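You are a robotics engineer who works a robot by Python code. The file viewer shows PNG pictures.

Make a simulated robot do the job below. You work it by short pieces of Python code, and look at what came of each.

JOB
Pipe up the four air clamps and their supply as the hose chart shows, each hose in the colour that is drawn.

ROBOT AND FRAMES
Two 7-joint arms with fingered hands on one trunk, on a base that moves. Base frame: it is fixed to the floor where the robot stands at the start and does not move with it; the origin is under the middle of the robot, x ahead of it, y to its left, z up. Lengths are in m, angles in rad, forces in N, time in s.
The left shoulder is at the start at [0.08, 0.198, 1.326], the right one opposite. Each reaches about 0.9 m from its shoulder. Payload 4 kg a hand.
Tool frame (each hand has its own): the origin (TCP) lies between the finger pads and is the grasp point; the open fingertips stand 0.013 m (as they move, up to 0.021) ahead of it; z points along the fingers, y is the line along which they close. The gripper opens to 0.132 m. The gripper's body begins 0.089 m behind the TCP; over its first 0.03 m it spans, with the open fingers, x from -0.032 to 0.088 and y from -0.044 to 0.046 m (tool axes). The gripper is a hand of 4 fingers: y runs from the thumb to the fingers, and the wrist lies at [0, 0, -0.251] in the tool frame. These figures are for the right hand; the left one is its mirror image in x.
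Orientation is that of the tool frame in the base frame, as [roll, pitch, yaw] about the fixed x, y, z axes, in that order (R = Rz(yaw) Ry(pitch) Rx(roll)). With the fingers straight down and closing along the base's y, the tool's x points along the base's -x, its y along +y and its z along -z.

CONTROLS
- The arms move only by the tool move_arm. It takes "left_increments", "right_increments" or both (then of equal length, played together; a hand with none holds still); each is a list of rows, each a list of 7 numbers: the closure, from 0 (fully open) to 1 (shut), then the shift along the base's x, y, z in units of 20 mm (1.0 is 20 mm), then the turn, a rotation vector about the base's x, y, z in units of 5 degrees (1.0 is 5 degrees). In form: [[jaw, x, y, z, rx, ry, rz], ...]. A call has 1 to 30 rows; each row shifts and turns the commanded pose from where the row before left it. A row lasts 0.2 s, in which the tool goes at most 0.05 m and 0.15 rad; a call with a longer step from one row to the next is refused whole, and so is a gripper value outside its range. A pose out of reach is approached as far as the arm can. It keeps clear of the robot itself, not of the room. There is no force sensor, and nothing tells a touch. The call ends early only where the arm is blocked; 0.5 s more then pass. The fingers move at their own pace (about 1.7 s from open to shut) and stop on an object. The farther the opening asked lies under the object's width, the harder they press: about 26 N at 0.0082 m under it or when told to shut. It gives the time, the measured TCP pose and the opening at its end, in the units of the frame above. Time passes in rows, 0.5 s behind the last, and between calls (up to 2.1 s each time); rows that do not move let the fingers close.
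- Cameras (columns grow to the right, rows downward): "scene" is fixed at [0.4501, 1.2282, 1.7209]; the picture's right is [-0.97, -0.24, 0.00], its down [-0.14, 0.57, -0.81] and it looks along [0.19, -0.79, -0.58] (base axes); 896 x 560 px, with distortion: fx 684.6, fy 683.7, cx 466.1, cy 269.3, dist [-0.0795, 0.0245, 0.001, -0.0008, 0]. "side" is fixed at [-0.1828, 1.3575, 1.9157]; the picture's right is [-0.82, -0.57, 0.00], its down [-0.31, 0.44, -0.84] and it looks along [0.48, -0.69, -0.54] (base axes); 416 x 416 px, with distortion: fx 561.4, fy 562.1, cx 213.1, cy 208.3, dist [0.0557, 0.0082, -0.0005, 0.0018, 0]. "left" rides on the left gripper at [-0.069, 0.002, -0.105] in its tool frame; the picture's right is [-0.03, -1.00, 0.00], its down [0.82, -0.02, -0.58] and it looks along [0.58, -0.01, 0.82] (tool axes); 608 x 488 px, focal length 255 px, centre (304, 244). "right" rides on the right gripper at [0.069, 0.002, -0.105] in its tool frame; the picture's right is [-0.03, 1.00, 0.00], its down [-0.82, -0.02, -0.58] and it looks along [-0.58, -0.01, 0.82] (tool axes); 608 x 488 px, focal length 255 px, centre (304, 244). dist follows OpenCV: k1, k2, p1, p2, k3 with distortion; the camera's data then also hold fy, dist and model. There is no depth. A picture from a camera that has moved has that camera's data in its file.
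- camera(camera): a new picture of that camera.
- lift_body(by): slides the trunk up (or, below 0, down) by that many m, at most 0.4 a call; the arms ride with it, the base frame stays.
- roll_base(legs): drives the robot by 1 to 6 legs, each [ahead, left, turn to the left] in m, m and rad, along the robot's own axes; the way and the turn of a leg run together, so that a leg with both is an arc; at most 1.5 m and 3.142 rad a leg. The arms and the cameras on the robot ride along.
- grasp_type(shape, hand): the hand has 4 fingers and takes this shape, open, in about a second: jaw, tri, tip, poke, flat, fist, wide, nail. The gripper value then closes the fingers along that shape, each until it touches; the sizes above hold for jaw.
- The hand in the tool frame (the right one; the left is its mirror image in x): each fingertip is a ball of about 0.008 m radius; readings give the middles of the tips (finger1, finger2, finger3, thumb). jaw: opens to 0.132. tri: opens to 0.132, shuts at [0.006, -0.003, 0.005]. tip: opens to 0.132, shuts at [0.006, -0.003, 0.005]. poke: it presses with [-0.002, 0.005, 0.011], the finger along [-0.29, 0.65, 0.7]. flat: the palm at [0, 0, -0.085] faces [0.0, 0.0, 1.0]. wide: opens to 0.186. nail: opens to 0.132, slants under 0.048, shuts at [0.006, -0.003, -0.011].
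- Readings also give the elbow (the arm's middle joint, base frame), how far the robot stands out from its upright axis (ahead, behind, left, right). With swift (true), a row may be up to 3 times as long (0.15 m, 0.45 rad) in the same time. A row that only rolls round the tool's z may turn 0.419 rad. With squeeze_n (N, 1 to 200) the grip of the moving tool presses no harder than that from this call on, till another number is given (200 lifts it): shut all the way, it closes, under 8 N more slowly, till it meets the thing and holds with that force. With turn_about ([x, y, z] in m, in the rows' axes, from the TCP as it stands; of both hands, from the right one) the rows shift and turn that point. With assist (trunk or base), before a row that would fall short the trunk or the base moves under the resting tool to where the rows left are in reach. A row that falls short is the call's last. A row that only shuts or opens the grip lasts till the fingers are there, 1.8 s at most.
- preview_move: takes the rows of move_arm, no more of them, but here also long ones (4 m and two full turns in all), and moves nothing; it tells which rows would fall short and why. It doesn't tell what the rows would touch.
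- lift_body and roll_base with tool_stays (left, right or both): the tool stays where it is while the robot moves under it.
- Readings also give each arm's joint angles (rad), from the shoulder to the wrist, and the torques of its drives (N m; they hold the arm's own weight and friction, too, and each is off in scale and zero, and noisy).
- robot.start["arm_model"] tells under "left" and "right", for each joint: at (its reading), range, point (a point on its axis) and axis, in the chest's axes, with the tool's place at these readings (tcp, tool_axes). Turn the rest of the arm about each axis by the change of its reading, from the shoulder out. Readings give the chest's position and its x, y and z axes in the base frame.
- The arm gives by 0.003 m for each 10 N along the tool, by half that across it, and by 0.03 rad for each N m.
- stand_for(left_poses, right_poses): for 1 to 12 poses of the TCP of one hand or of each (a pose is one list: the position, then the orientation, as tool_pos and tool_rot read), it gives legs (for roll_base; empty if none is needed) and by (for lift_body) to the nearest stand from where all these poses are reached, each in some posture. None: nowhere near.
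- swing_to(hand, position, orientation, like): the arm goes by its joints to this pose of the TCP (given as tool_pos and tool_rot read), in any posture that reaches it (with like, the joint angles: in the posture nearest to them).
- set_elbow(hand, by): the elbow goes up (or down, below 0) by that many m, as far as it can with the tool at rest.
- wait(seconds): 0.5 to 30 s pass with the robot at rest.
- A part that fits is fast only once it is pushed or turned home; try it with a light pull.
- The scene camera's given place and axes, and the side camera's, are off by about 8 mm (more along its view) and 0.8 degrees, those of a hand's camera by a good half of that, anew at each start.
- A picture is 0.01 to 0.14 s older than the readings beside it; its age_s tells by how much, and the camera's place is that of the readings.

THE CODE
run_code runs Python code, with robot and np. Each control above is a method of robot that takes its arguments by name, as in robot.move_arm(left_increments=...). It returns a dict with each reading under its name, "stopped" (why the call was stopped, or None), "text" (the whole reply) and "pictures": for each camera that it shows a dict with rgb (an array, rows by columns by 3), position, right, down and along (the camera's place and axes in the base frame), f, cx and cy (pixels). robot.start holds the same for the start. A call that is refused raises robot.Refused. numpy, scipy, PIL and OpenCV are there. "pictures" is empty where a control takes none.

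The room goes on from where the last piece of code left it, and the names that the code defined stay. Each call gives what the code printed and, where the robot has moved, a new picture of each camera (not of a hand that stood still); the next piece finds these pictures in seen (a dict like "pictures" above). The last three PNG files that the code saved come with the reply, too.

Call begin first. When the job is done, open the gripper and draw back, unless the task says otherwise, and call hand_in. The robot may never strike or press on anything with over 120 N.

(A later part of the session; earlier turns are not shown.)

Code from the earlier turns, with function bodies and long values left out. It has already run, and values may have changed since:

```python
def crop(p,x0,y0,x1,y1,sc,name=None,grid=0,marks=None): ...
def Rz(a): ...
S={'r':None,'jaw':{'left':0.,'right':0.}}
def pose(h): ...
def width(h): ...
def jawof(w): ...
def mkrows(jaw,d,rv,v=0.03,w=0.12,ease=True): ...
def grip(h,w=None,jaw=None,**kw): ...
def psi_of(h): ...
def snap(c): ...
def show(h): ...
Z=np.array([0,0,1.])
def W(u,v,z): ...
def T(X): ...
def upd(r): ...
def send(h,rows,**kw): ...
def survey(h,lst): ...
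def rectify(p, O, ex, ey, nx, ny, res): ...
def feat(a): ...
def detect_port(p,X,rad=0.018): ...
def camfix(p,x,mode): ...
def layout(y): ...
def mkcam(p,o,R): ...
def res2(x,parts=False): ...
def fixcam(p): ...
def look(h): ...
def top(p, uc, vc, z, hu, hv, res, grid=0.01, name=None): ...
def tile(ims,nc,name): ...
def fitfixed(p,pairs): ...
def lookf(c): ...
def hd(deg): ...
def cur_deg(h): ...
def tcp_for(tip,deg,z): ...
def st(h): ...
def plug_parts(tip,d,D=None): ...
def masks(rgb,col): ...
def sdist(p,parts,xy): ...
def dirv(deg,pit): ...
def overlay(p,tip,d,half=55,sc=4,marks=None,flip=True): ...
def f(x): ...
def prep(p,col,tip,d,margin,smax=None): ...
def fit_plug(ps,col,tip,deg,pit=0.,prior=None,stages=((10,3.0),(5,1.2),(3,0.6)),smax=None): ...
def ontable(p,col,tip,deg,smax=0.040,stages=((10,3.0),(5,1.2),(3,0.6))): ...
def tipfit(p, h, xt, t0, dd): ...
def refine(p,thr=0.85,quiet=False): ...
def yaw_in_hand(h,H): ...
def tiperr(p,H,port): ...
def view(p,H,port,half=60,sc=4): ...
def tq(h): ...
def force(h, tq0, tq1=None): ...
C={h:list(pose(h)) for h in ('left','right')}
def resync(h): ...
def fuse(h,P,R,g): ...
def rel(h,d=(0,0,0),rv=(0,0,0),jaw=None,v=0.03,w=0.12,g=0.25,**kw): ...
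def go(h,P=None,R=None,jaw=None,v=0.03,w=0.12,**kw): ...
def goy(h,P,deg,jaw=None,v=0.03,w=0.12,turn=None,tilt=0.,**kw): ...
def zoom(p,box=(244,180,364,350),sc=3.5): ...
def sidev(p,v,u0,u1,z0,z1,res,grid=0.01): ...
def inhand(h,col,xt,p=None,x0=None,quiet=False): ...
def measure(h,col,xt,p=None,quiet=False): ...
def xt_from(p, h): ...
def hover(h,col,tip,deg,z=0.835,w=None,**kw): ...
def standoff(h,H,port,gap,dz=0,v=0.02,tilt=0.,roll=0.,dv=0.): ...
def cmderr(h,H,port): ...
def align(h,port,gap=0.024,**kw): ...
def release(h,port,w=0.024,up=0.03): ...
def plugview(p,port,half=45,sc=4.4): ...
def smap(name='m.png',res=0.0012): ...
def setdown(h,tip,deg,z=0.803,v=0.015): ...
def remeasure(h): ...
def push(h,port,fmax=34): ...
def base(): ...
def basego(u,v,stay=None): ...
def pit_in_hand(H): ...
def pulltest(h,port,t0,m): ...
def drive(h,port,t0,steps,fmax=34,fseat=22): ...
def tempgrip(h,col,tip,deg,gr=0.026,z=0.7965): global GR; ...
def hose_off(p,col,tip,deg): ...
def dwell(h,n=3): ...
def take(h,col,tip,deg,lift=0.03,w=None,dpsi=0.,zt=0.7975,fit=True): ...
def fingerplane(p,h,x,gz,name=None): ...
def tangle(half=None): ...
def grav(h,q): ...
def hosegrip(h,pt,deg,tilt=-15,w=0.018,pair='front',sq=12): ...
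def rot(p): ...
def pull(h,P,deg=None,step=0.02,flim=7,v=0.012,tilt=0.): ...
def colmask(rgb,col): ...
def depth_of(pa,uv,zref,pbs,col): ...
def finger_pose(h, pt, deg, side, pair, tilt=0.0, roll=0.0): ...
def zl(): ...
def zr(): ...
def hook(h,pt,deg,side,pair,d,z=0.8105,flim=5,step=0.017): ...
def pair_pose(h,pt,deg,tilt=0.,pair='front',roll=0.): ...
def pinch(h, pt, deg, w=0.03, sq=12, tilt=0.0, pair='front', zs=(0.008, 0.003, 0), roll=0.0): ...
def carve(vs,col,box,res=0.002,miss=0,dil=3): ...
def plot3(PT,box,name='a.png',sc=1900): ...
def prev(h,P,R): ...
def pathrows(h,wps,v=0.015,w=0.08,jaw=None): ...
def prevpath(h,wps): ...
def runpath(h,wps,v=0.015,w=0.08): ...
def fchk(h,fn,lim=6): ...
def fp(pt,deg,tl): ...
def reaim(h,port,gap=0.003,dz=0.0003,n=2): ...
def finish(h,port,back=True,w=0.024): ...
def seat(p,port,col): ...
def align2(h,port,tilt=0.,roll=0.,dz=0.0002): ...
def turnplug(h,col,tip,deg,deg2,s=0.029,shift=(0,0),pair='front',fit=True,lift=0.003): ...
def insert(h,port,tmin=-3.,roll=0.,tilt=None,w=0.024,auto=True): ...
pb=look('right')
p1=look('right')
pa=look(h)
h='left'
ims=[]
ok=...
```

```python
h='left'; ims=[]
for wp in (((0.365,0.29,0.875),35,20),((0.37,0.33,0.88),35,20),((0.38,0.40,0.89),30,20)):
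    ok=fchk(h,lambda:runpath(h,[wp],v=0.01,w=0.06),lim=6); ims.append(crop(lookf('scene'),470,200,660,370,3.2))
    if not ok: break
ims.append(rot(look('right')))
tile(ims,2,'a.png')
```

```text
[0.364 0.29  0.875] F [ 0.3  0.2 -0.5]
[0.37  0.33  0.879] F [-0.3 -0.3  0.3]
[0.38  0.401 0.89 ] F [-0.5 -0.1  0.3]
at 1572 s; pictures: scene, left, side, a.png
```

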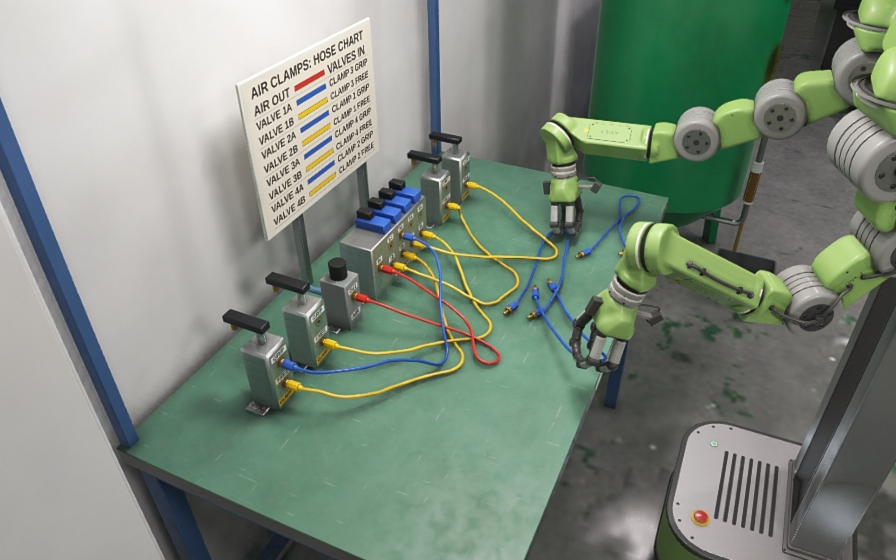

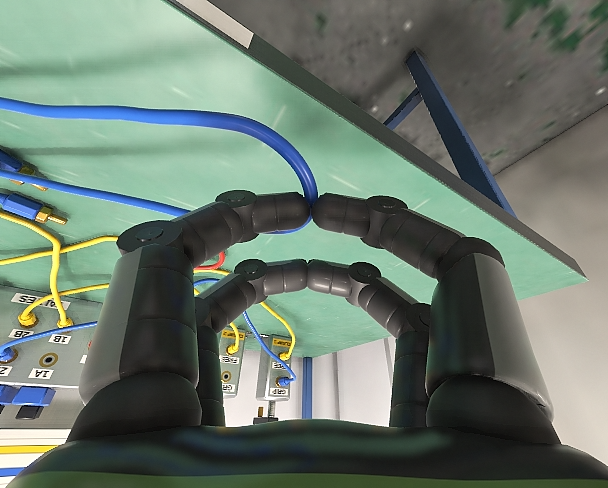

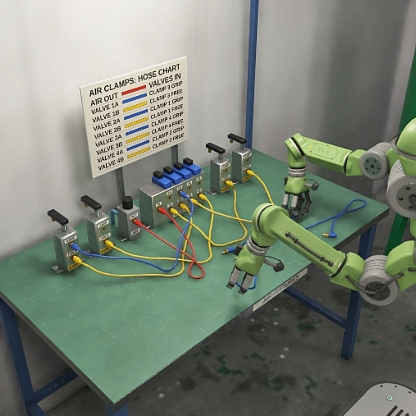

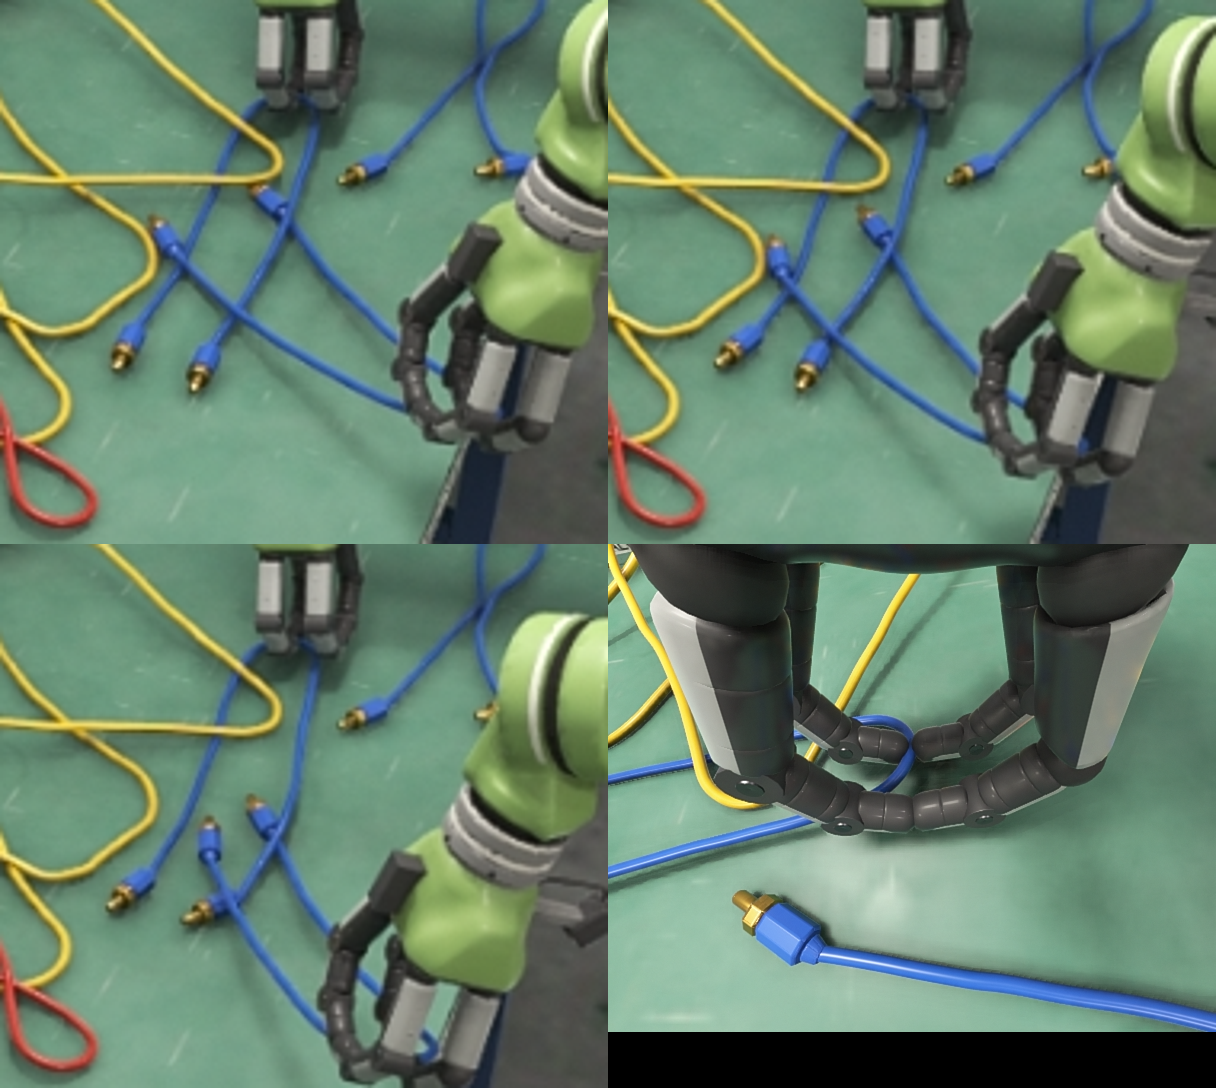

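```python
h='right'; ims=[]
R0=C[h][1].copy()
for P in ((0.56,-0.17,0.815),(0.57,-0.24,0.818),(0.58,-0.31,0.818)):
    ok=fchk(h,lambda:go(h,W(*P),v=0.01),lim=6); ims.append(crop(lookf('scene'),470,170,680,370,2.8))
    if not ok: break
tile(ims,3,'a.png')
```

```text
[ 0.56  -0.169  0.815] F [ 0.5  0.3 -1.1]
!! right hand out of reach, approached as far as the arm can row 8 (row 8: the arm is stretched; short by 0.008 m and 0.0 rad)
[ 0.568 -0.228  0.818] F [-0.2 -0.2  0.5]
at 1576 s; pictures: scene, right, side, a.png
```

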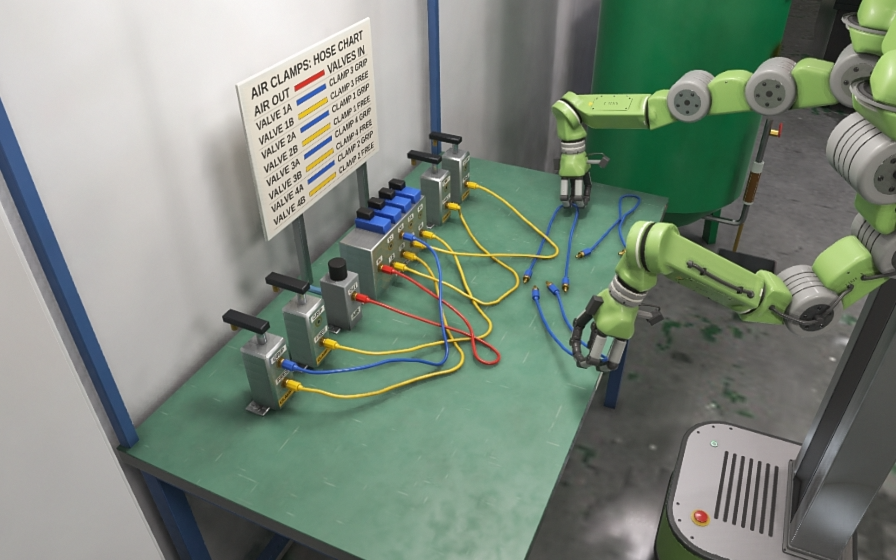

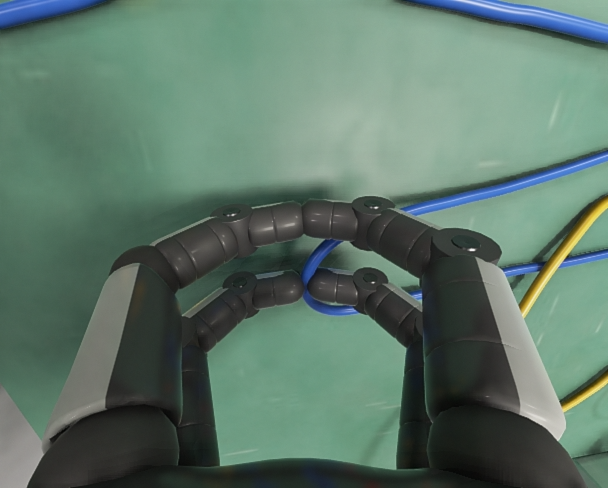

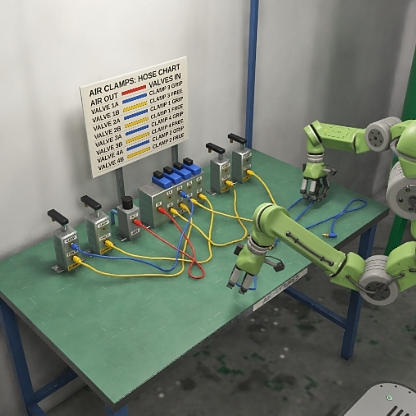

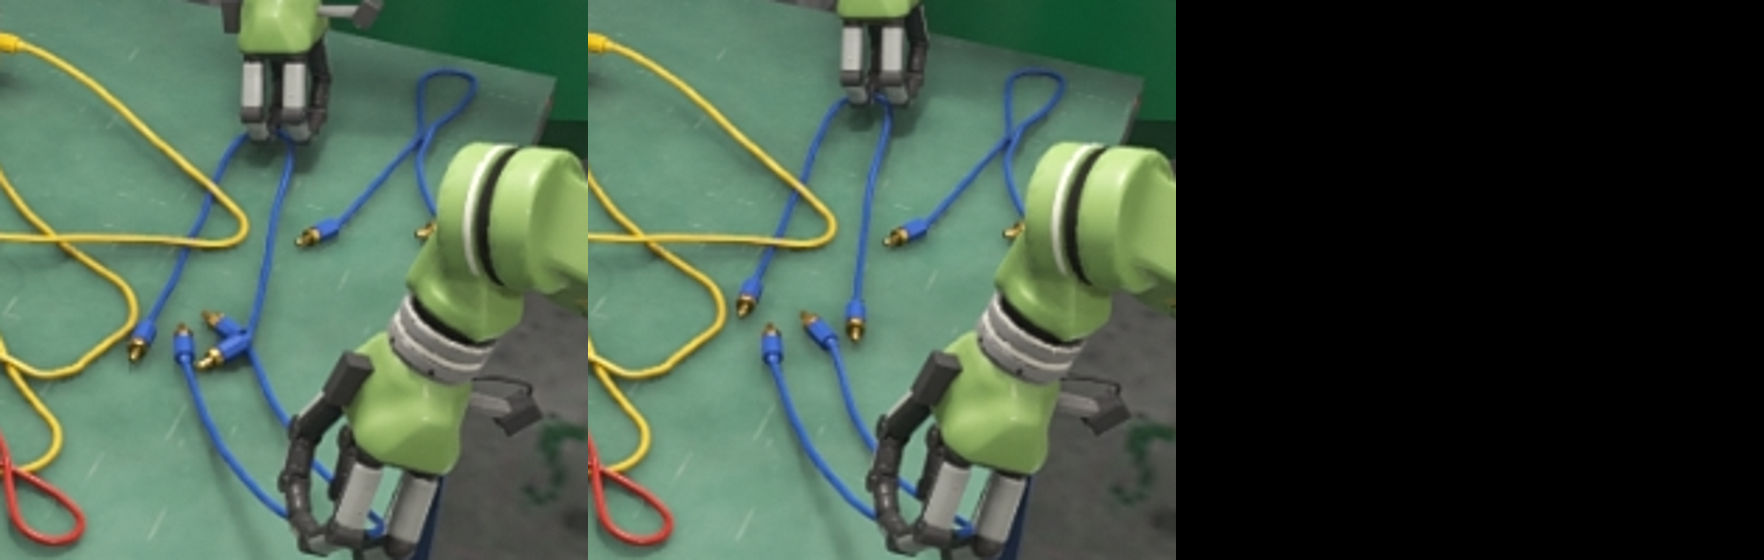

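```python
h='left'
runpath(h,[((0.41,0.47,0.87),25,18)],v=0.012,w=0.06)
basego(0.02,0.06,stay='both'); st('left'); st('right')
runpath(h,[((0.44,0.58,0.845),15,16),((0.46,0.72,0.825),5,14)],v=0.012,w=0.06); st(h)
if not S['short']:
    go(h,C[h][0]-Z*0.014,v=0.007); grip(h,0.03); rel(h,(0,0,0.10),v=0.02)
smap()
```

```text
base [0.016 0.062 0.011] chest z 1.2839
left uvz [0.4094 0.4704 0.8696] deg 25.2 zax [ 0.2841  0.1328 -0.9495] w 0.0 q [0.639, -0.62, 1.065, 1.566, 2.492, 2.096, 0.668]
right uvz [ 0.565  -0.2287  0.8177] deg 1.5 zax [-0.2062  0.1396 -0.9685] w 0.0 q [0.244, 0.471, 0.368, 0.894, 2.189, 2.58, 0.297]
left uvz [0.4592 0.7214 0.8243] deg 4.8 zax [ 0.2358  0.0213 -0.9716] w 0.0 q [0.984, 0.476, 0.559, 0.618, 2.765, 1.81, 0.099]
at 1589 s; pictures: scene, left, side, m.png
```

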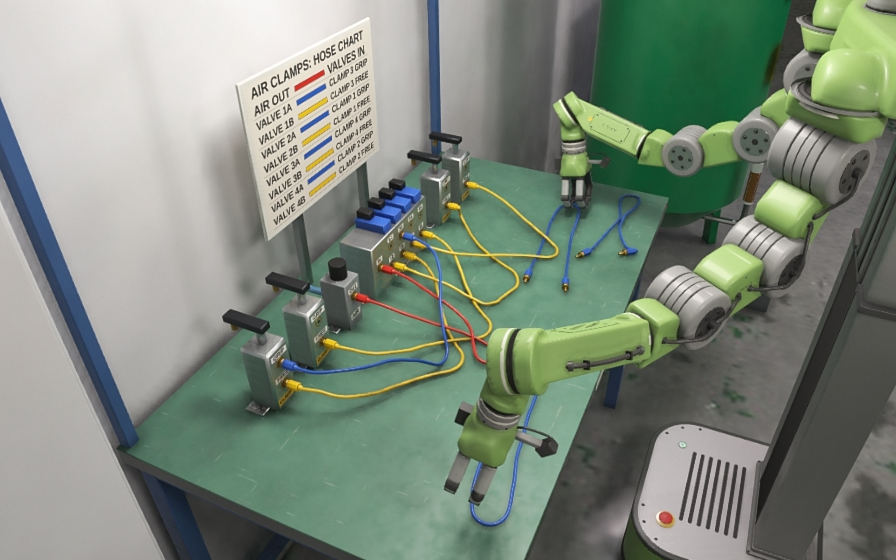

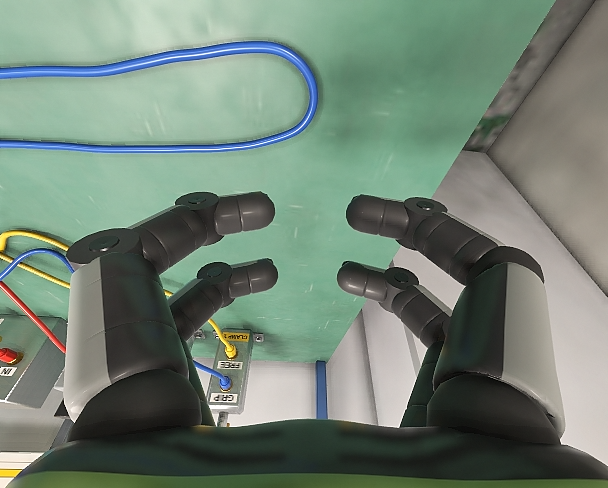

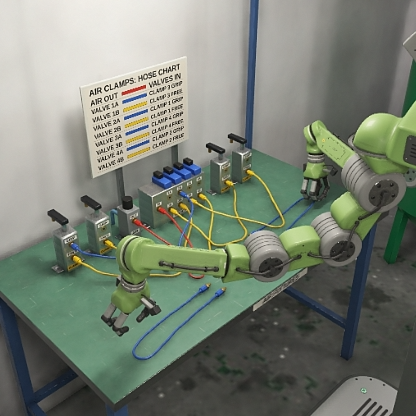

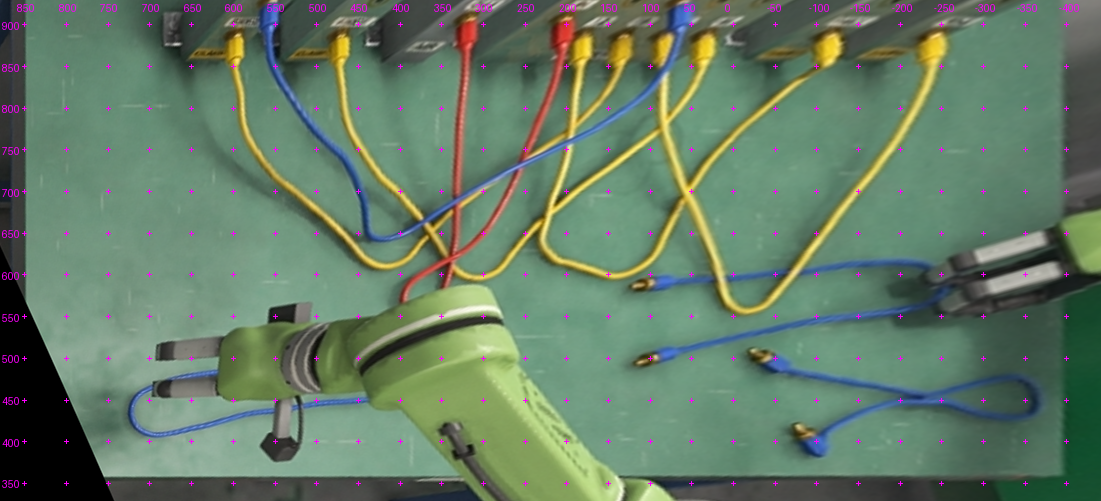

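```python
goy('left',W(0.52,0.38,0.96),0)
h='right'; ims=[]
basego(0.05,-0.12,stay='right')
for wp in (((0.59,-0.33,0.822),3,-4),((0.60,-0.42,0.822),5,-4),((0.61,-0.50,0.822),10,-2)):
    ok=fchk(h,lambda:runpath(h,[wp],v=0.012,w=0.06),lim=7); ims.append(crop(lookf('scene'),450,130,690,330,2.5))
    if not ok: break
tile(ims,3,'a.png')
```

```text
base [ 0.051 -0.12   0.007] chest z 1.2894
[ 0.591 -0.33   0.822] F [-1.1 -1.7  1. ]
[ 0.6   -0.42   0.822] F [-1.   0.2  1.5]
[ 0.611 -0.5    0.821] F [ 1.4  0.3 -1.1]
at 1604 s; pictures: scene, right, left, side, a.png
```

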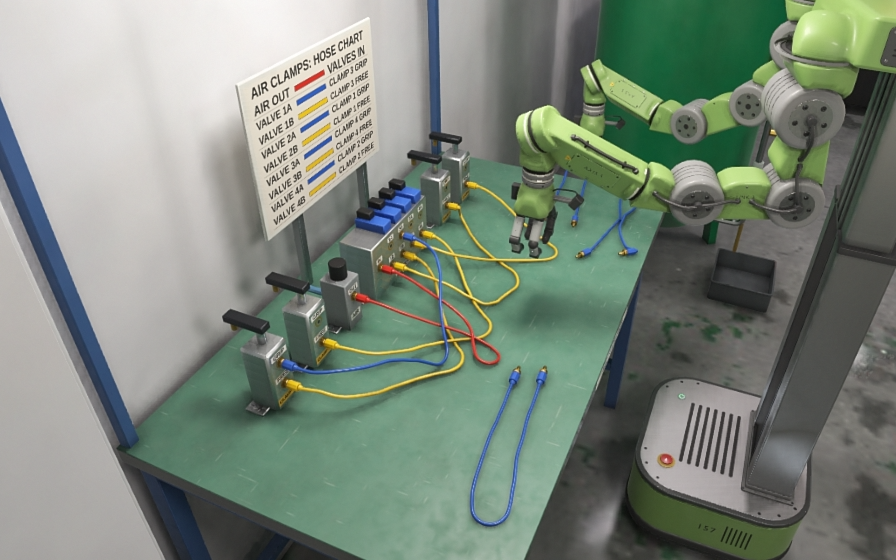

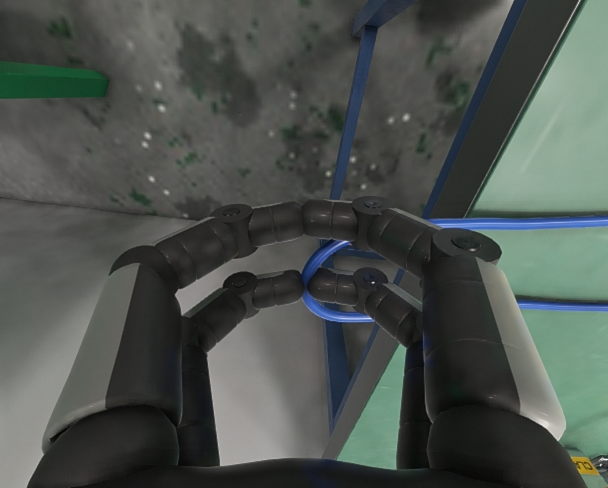

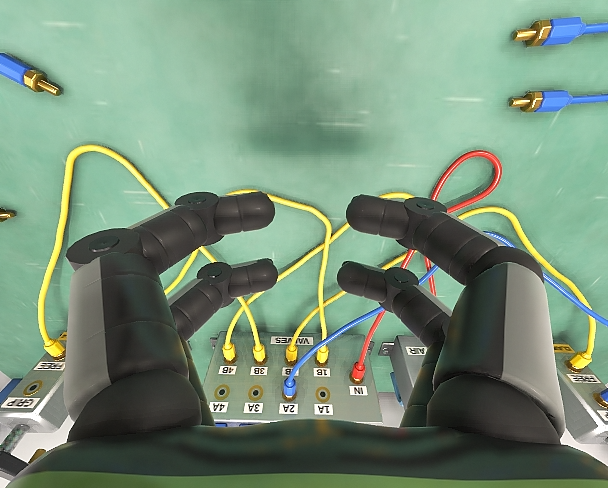

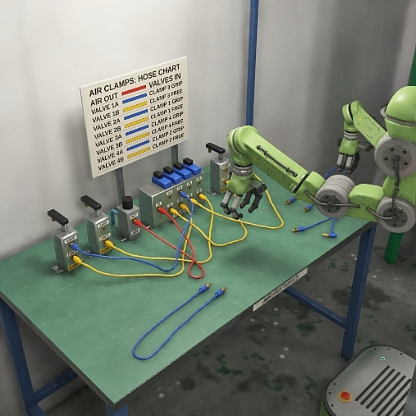

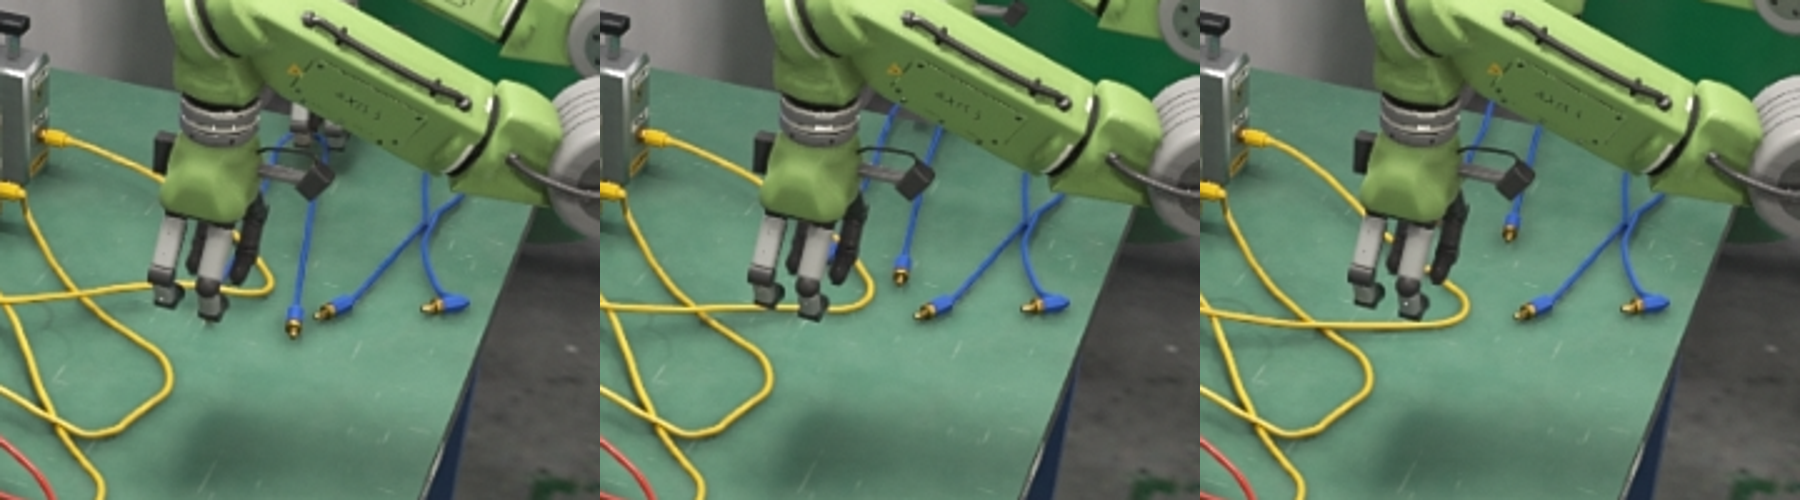

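```python
h='right'
basego(0.20,-0.10,stay='right'); st(h)
wps=[((0.71,-0.50,0.825),24,0),((0.80,-0.455,0.825),38,0),((0.87,-0.385,0.82),52,0)]
print(prevpath(h,wps))
runpath(h,wps,v=0.012,w=0.06); st(h); p1=look(h)
if not S['short']:
    go(h,C[h][0]-Z*0.014,v=0.007); grip(h,0.03); rel(h,(0,0,0.09),v=0.02)
    goy(h,W(0.68,-0.28,0.93),100,jaw=0.); dwell(h,2); pa=look(h); st(h)
    top(pa,0.62,-0.16,0.805,0.17,0.22,0.0005,0.02,'a.png')
```

```text
base [ 0.199 -0.103  0.005] chest z 1.289
right uvz [ 0.6109 -0.5004  0.8202] deg 9.7 zax [-0.0298 -0.0098 -0.9995] w 0.0 q [0.541, -0.141, 0.665, 1.417, 2.08, 2.569, -0.18]
every row is in reach
right uvz [ 0.8697 -0.3846  0.8175] deg 52.0 zax [-0.003   0.0036 -1.    ] w 0.0 q [0.152, 0.897, 0.059, 0.583, 2.552, 1.869, -0.077]
right uvz [ 0.6785 -0.2807  0.9318] deg 99.9 zax [ 0.0011 -0.0029 -1.    ] w 0.1319 q [-0.045, -0.337, 1.339, 1.005, 2.011, 2.676, -1.25]
at 1621 s; pictures: scene, right, left, side, a.png
```

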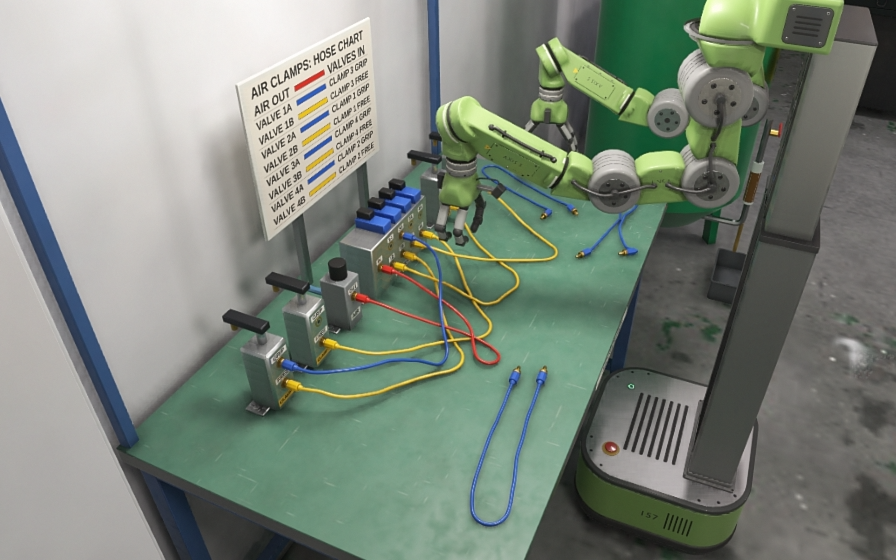

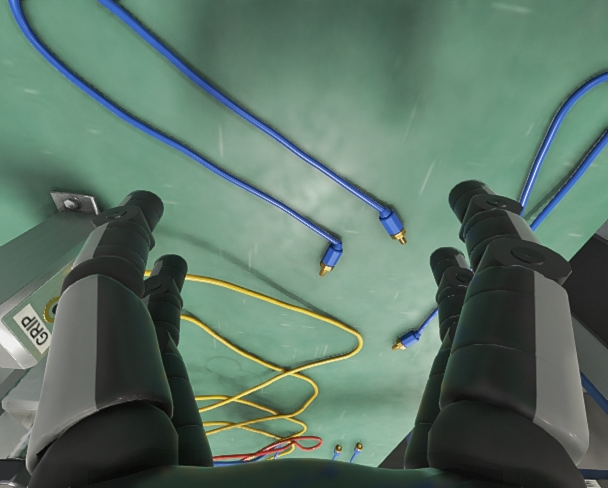

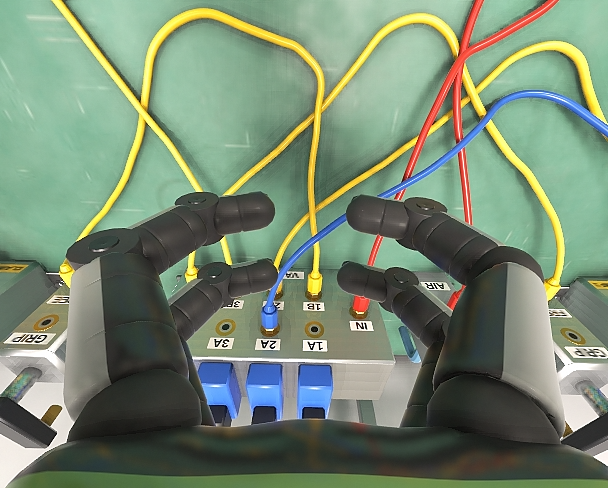

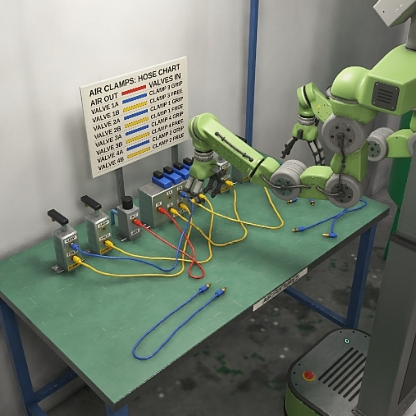

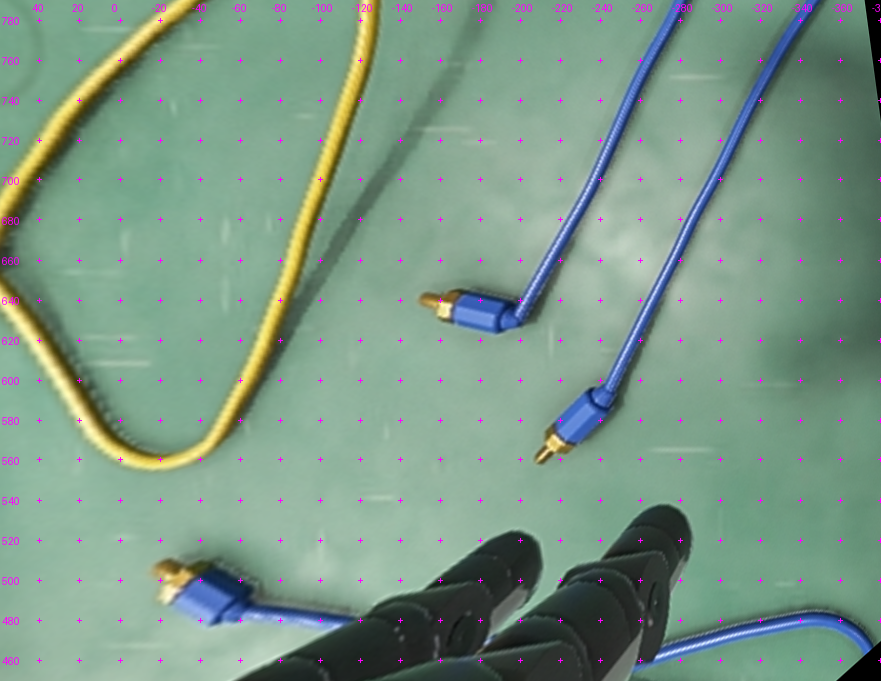

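```python
h='right'; GR=0.035
goy('left',W(0.66,0.36,0.96),0)
goy(h,W(0.70,-0.25,0.93),70)
basego(-0.02,0.08)
tip,dg,o=hover(h,'blue',(0.506,-0.019),68,z=0.84,w=0.03); st(h)
H,ims=take(h,'blue',tip,dg,lift=0.04,w=0.03,dpsi=5)
tile([o]+ims,4,'a.png')
```

```text
base [-0.02   0.08   0.006] chest z 1.3072
plug [ 0.5109 -0.023   0.808 ] deg 60.2 e 0.19
right uvz [ 0.4873 -0.0684  0.8406] deg 68.1 zax [-0.0013  0.0038 -1.    ] w 0.0762 q [-0.103, -0.044, 0.709, 1.23, 2.217, 2.428, -0.435]
plug [ 0.5098 -0.0239  0.808 ] deg 60.6 e 0.20
down: cmd z 0.7955 meas 0.7969 F [ 1.3  1.  -4.7] 
xt 0.0540
tip(tool) [-54.   -1.  -10.8] yaw -0.9 pit -0.1 e 0.19 0.10 
tips y [ 0.0072  0.0122 -0.0137 -0.0107]
at 1638 s; pictures: scene, right, left, side, a.png
```

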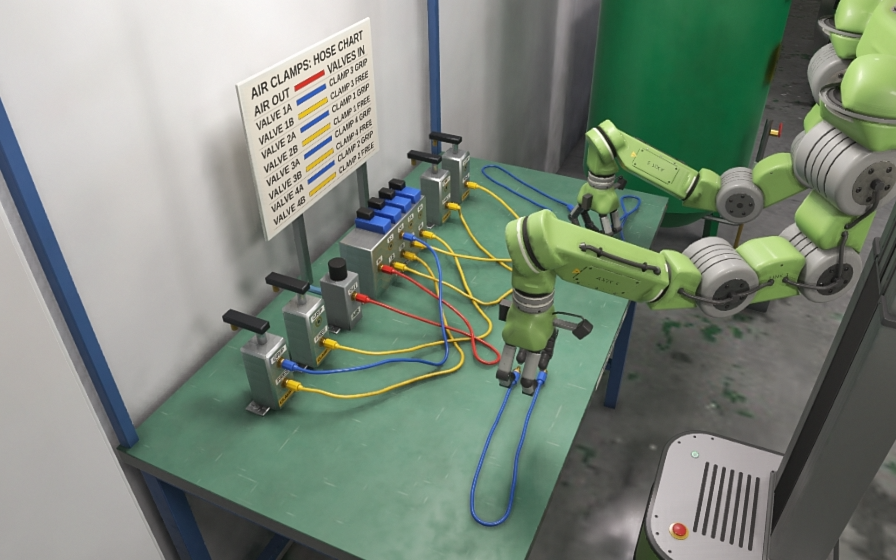

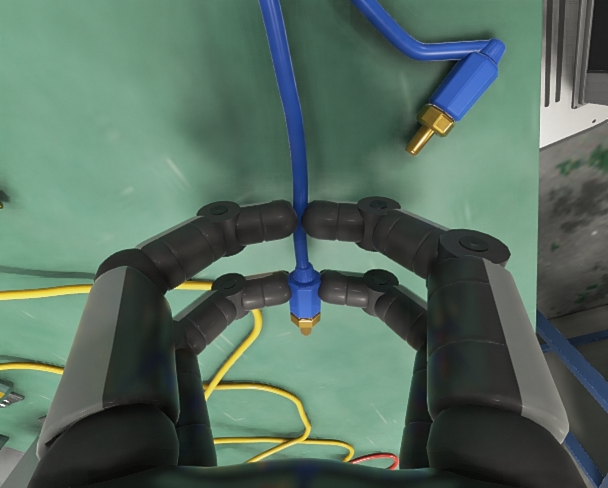

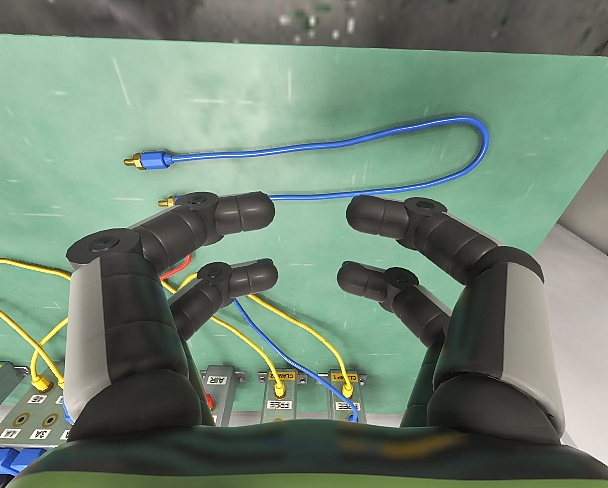

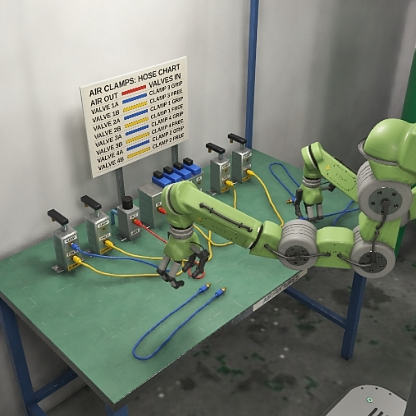

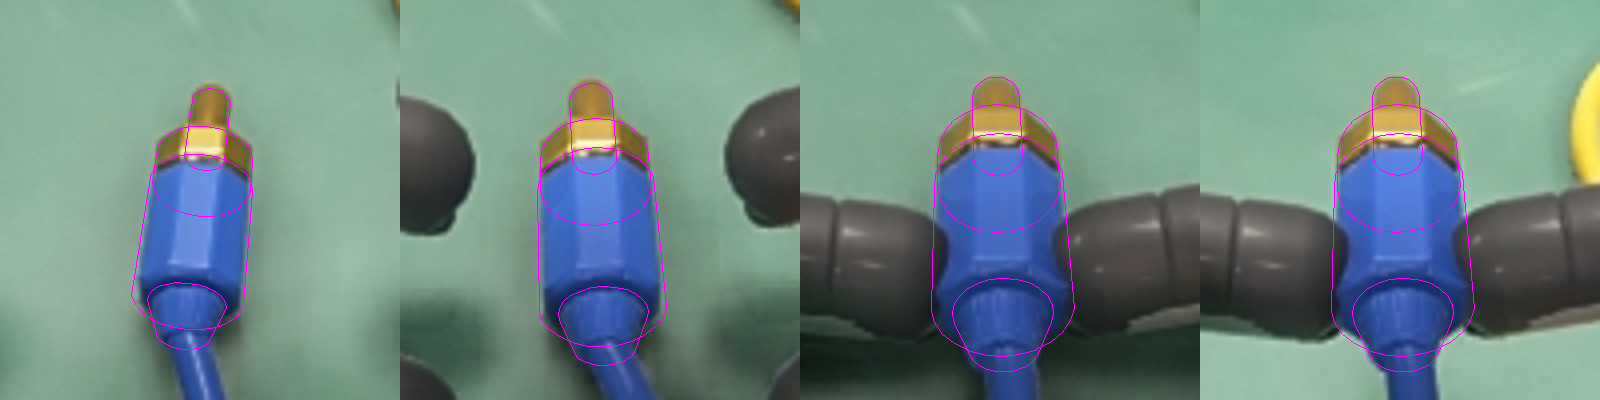

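```python
h='right'
goy(h,W(0.50,0.0,0.93),60,v=0.015); goy(h,W(0.53,0.10,0.955),40,v=0.015)
basego(0.14,0.19); st(h)
goy(h,W(0.70,0.16,0.94),5,v=0.015)
basego(0.22,0.19,stay='right')
goy(h,W(0.695,0.162,0.90),0,v=0.015); dwell(h,2); st(h)
o,p=remeasure(h); print(S['fitok']); tile([o,rot(p)],2,'a.png')
```

```text
base [0.139 0.189 0.007] chest z 1.3086
right uvz [0.6936 0.2123 0.9536] deg 39.9 zax [ 0.0018 -0.0006 -1.    ] w 0.0057 q [-0.426, 0.377, 0.675, 0.991, 1.923, 2.777, 0.089]
(pose off by [-2.8 -2.6  1.7] mm)
base [0.224 0.194 0.005] chest z 1.3085
right uvz [0.6946 0.1608 0.8997] deg 0.1 zax [ 0.004  -0.0036 -1.    ] w 0.0058 q [-0.4, -0.086, 0.883, 1.232, 1.951, 2.74, 0.787]
tip(tool) [-54.   -0.2 -11.7] yaw 1.0 pit 1.5 e 0.34 0.09 BAD FIT
tips y [ 0.0072  0.0122 -0.0137 -0.0107]
False
at 1651 s; pictures: scene, right, left, side, a.png
```

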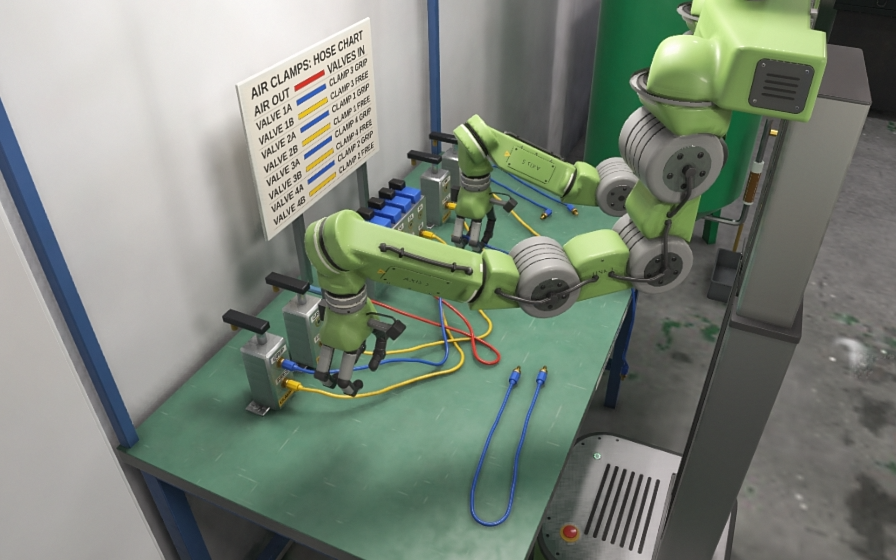

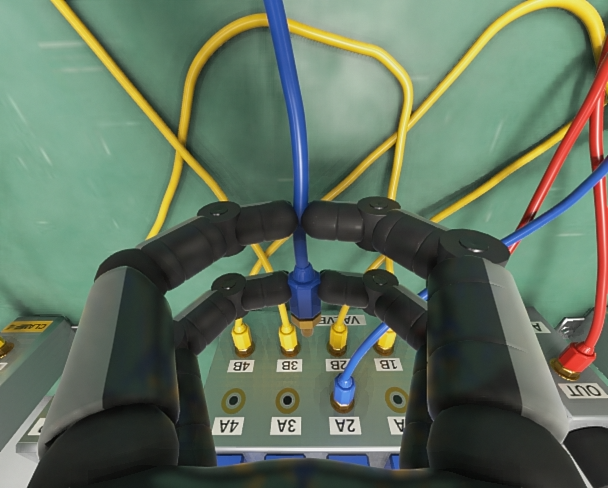

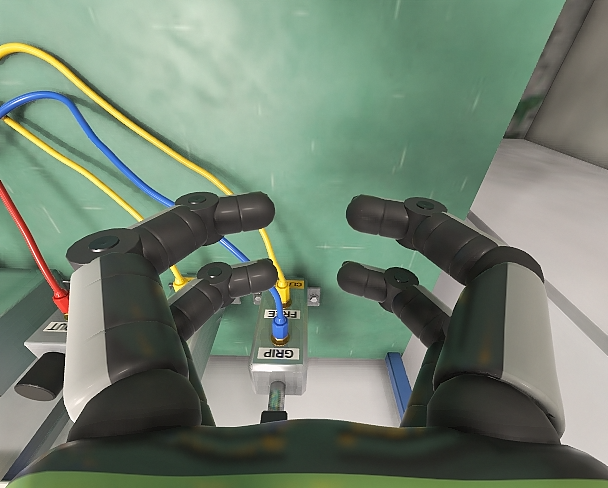

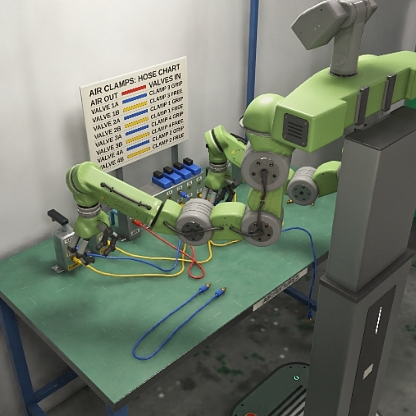

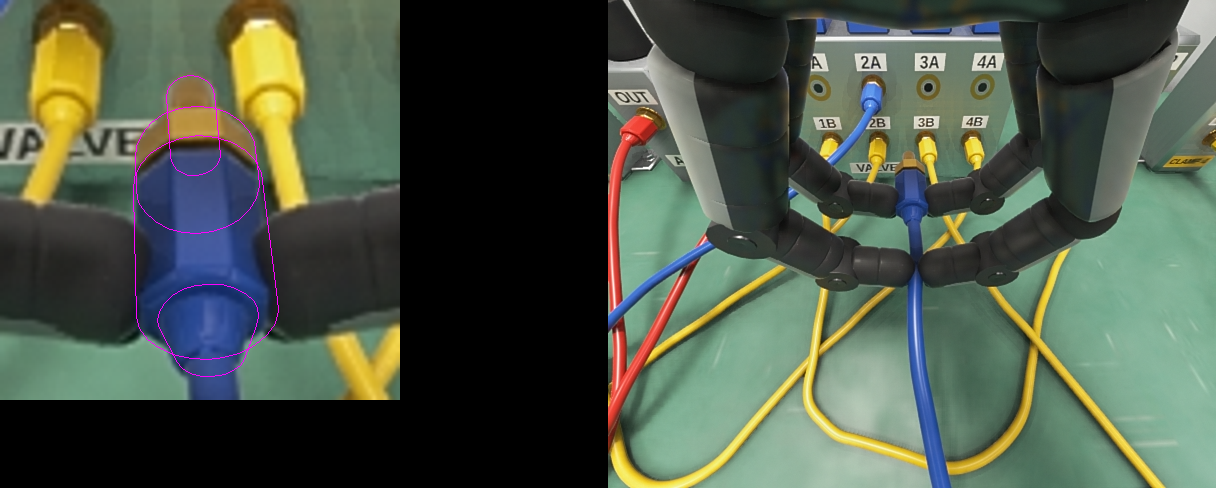

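```python
ok,ims=insert('right','3A',roll=8,w=0.022); tile(ims,4,'a.png')
goy('left',W(0.55,0.66,0.96),0)
crop(lookf('scene'),400,180,720,440,3,'b.png')
```

```text
tilt -2.0
err [-23.1  -1.3   0.3]; err [-10.6   1.    0.8]; err [-5.8 -0.1  0.1]; 
2/2.4:4(2,-1) 5/4.5:7(2,-0) 8/6.2:8(0,0) 11/8.0:12(1,-1) 14/9.2:17(2,-2) 16/13.2:12(-0,0) SNAP 18/12.7:17(1,-1)
pull: cmd 8.2 depth 12.5 F [-6.4 -2.1  1.9]
3A OK
at 1676 s; pictures: scene, right, left, side, a.png, b.png
```

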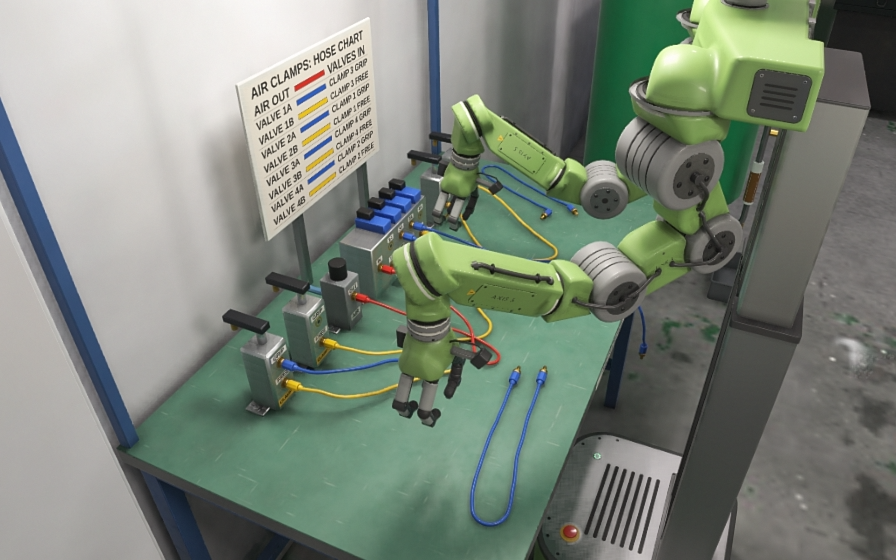

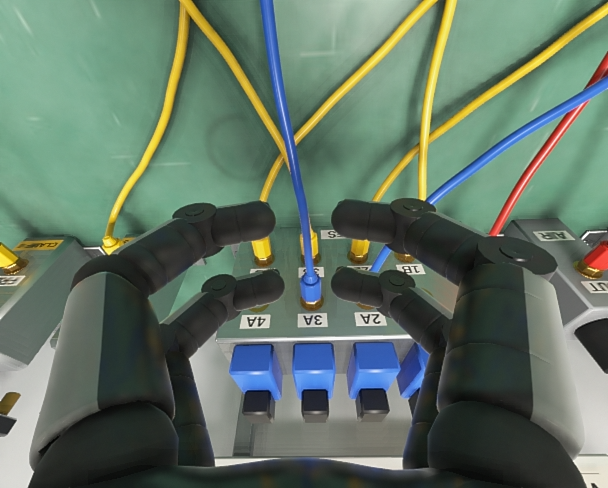

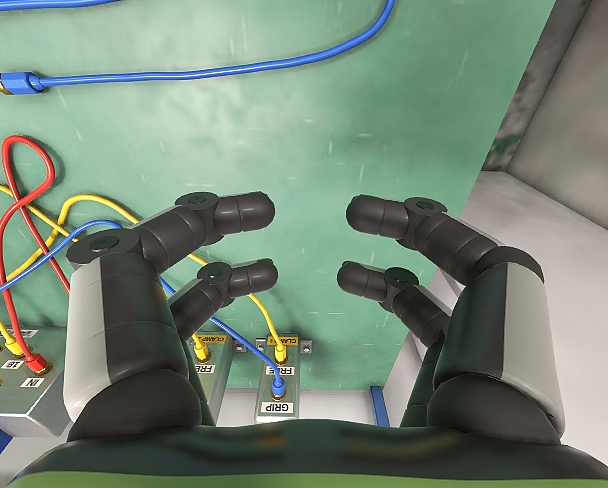

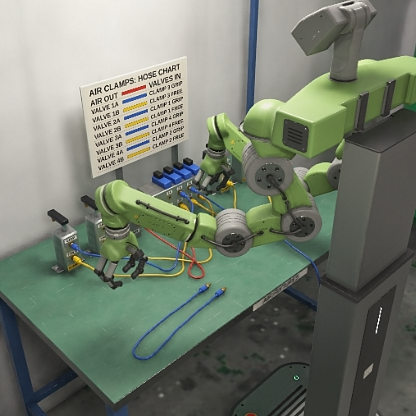

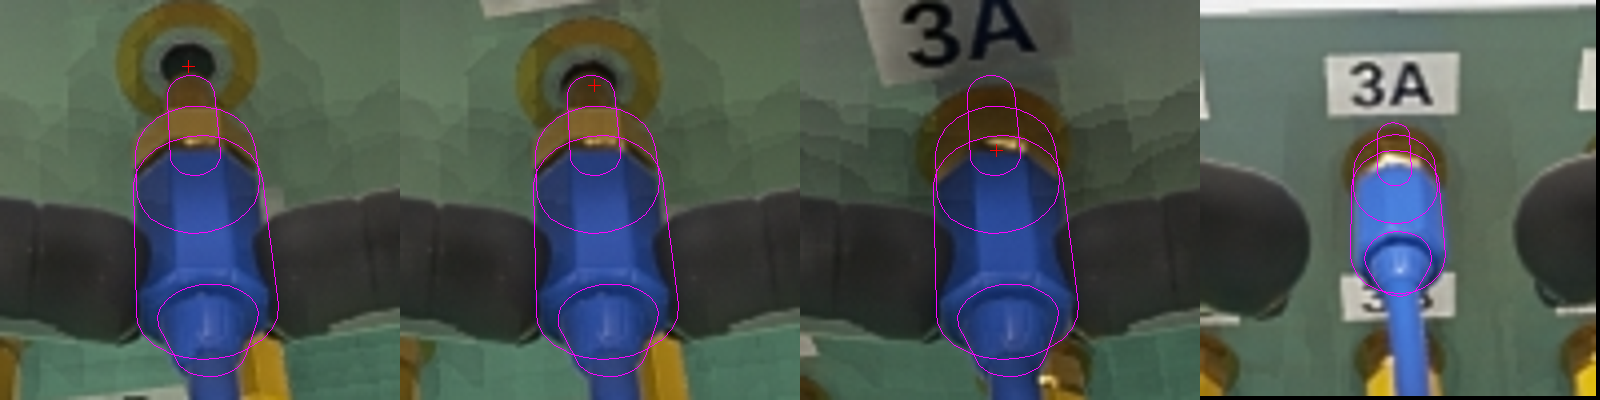

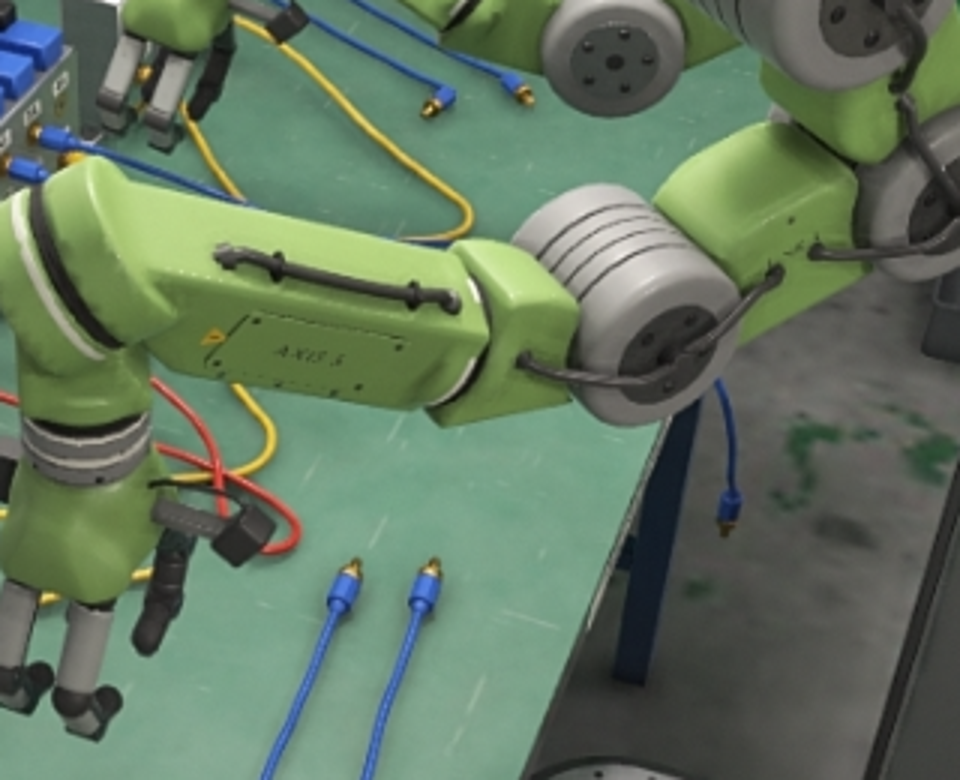

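```python
h='right'
goy(h,W(0.72,0.07,0.955),0)
basego(-0.08,0.18); st(h)
goy(h,W(0.42,0.07,0.90),0,jaw=0.); dwell(h,2); pa=look(h)
goy(h,W(0.43,0.02,0.90),25,jaw=0.); dwell(h,2); pb=look(h)
tile([top(p,0.47,0.06,0.804,0.13,0.12,0.0003,0.01) for p in (pa,pb)],2,'a.png')
```

```text
base [-0.073  0.175  0.007] chest z 1.3055
right uvz [0.4198 0.0562 0.9562] deg -0.2 zax [-0.     -0.0036 -1.    ] w 0.0221 q [-0.176, -0.185, 1.269, 0.981, 1.826, 2.88, 0.44]
at 1683 s; pictures: scene, right, left, side, a.png
```

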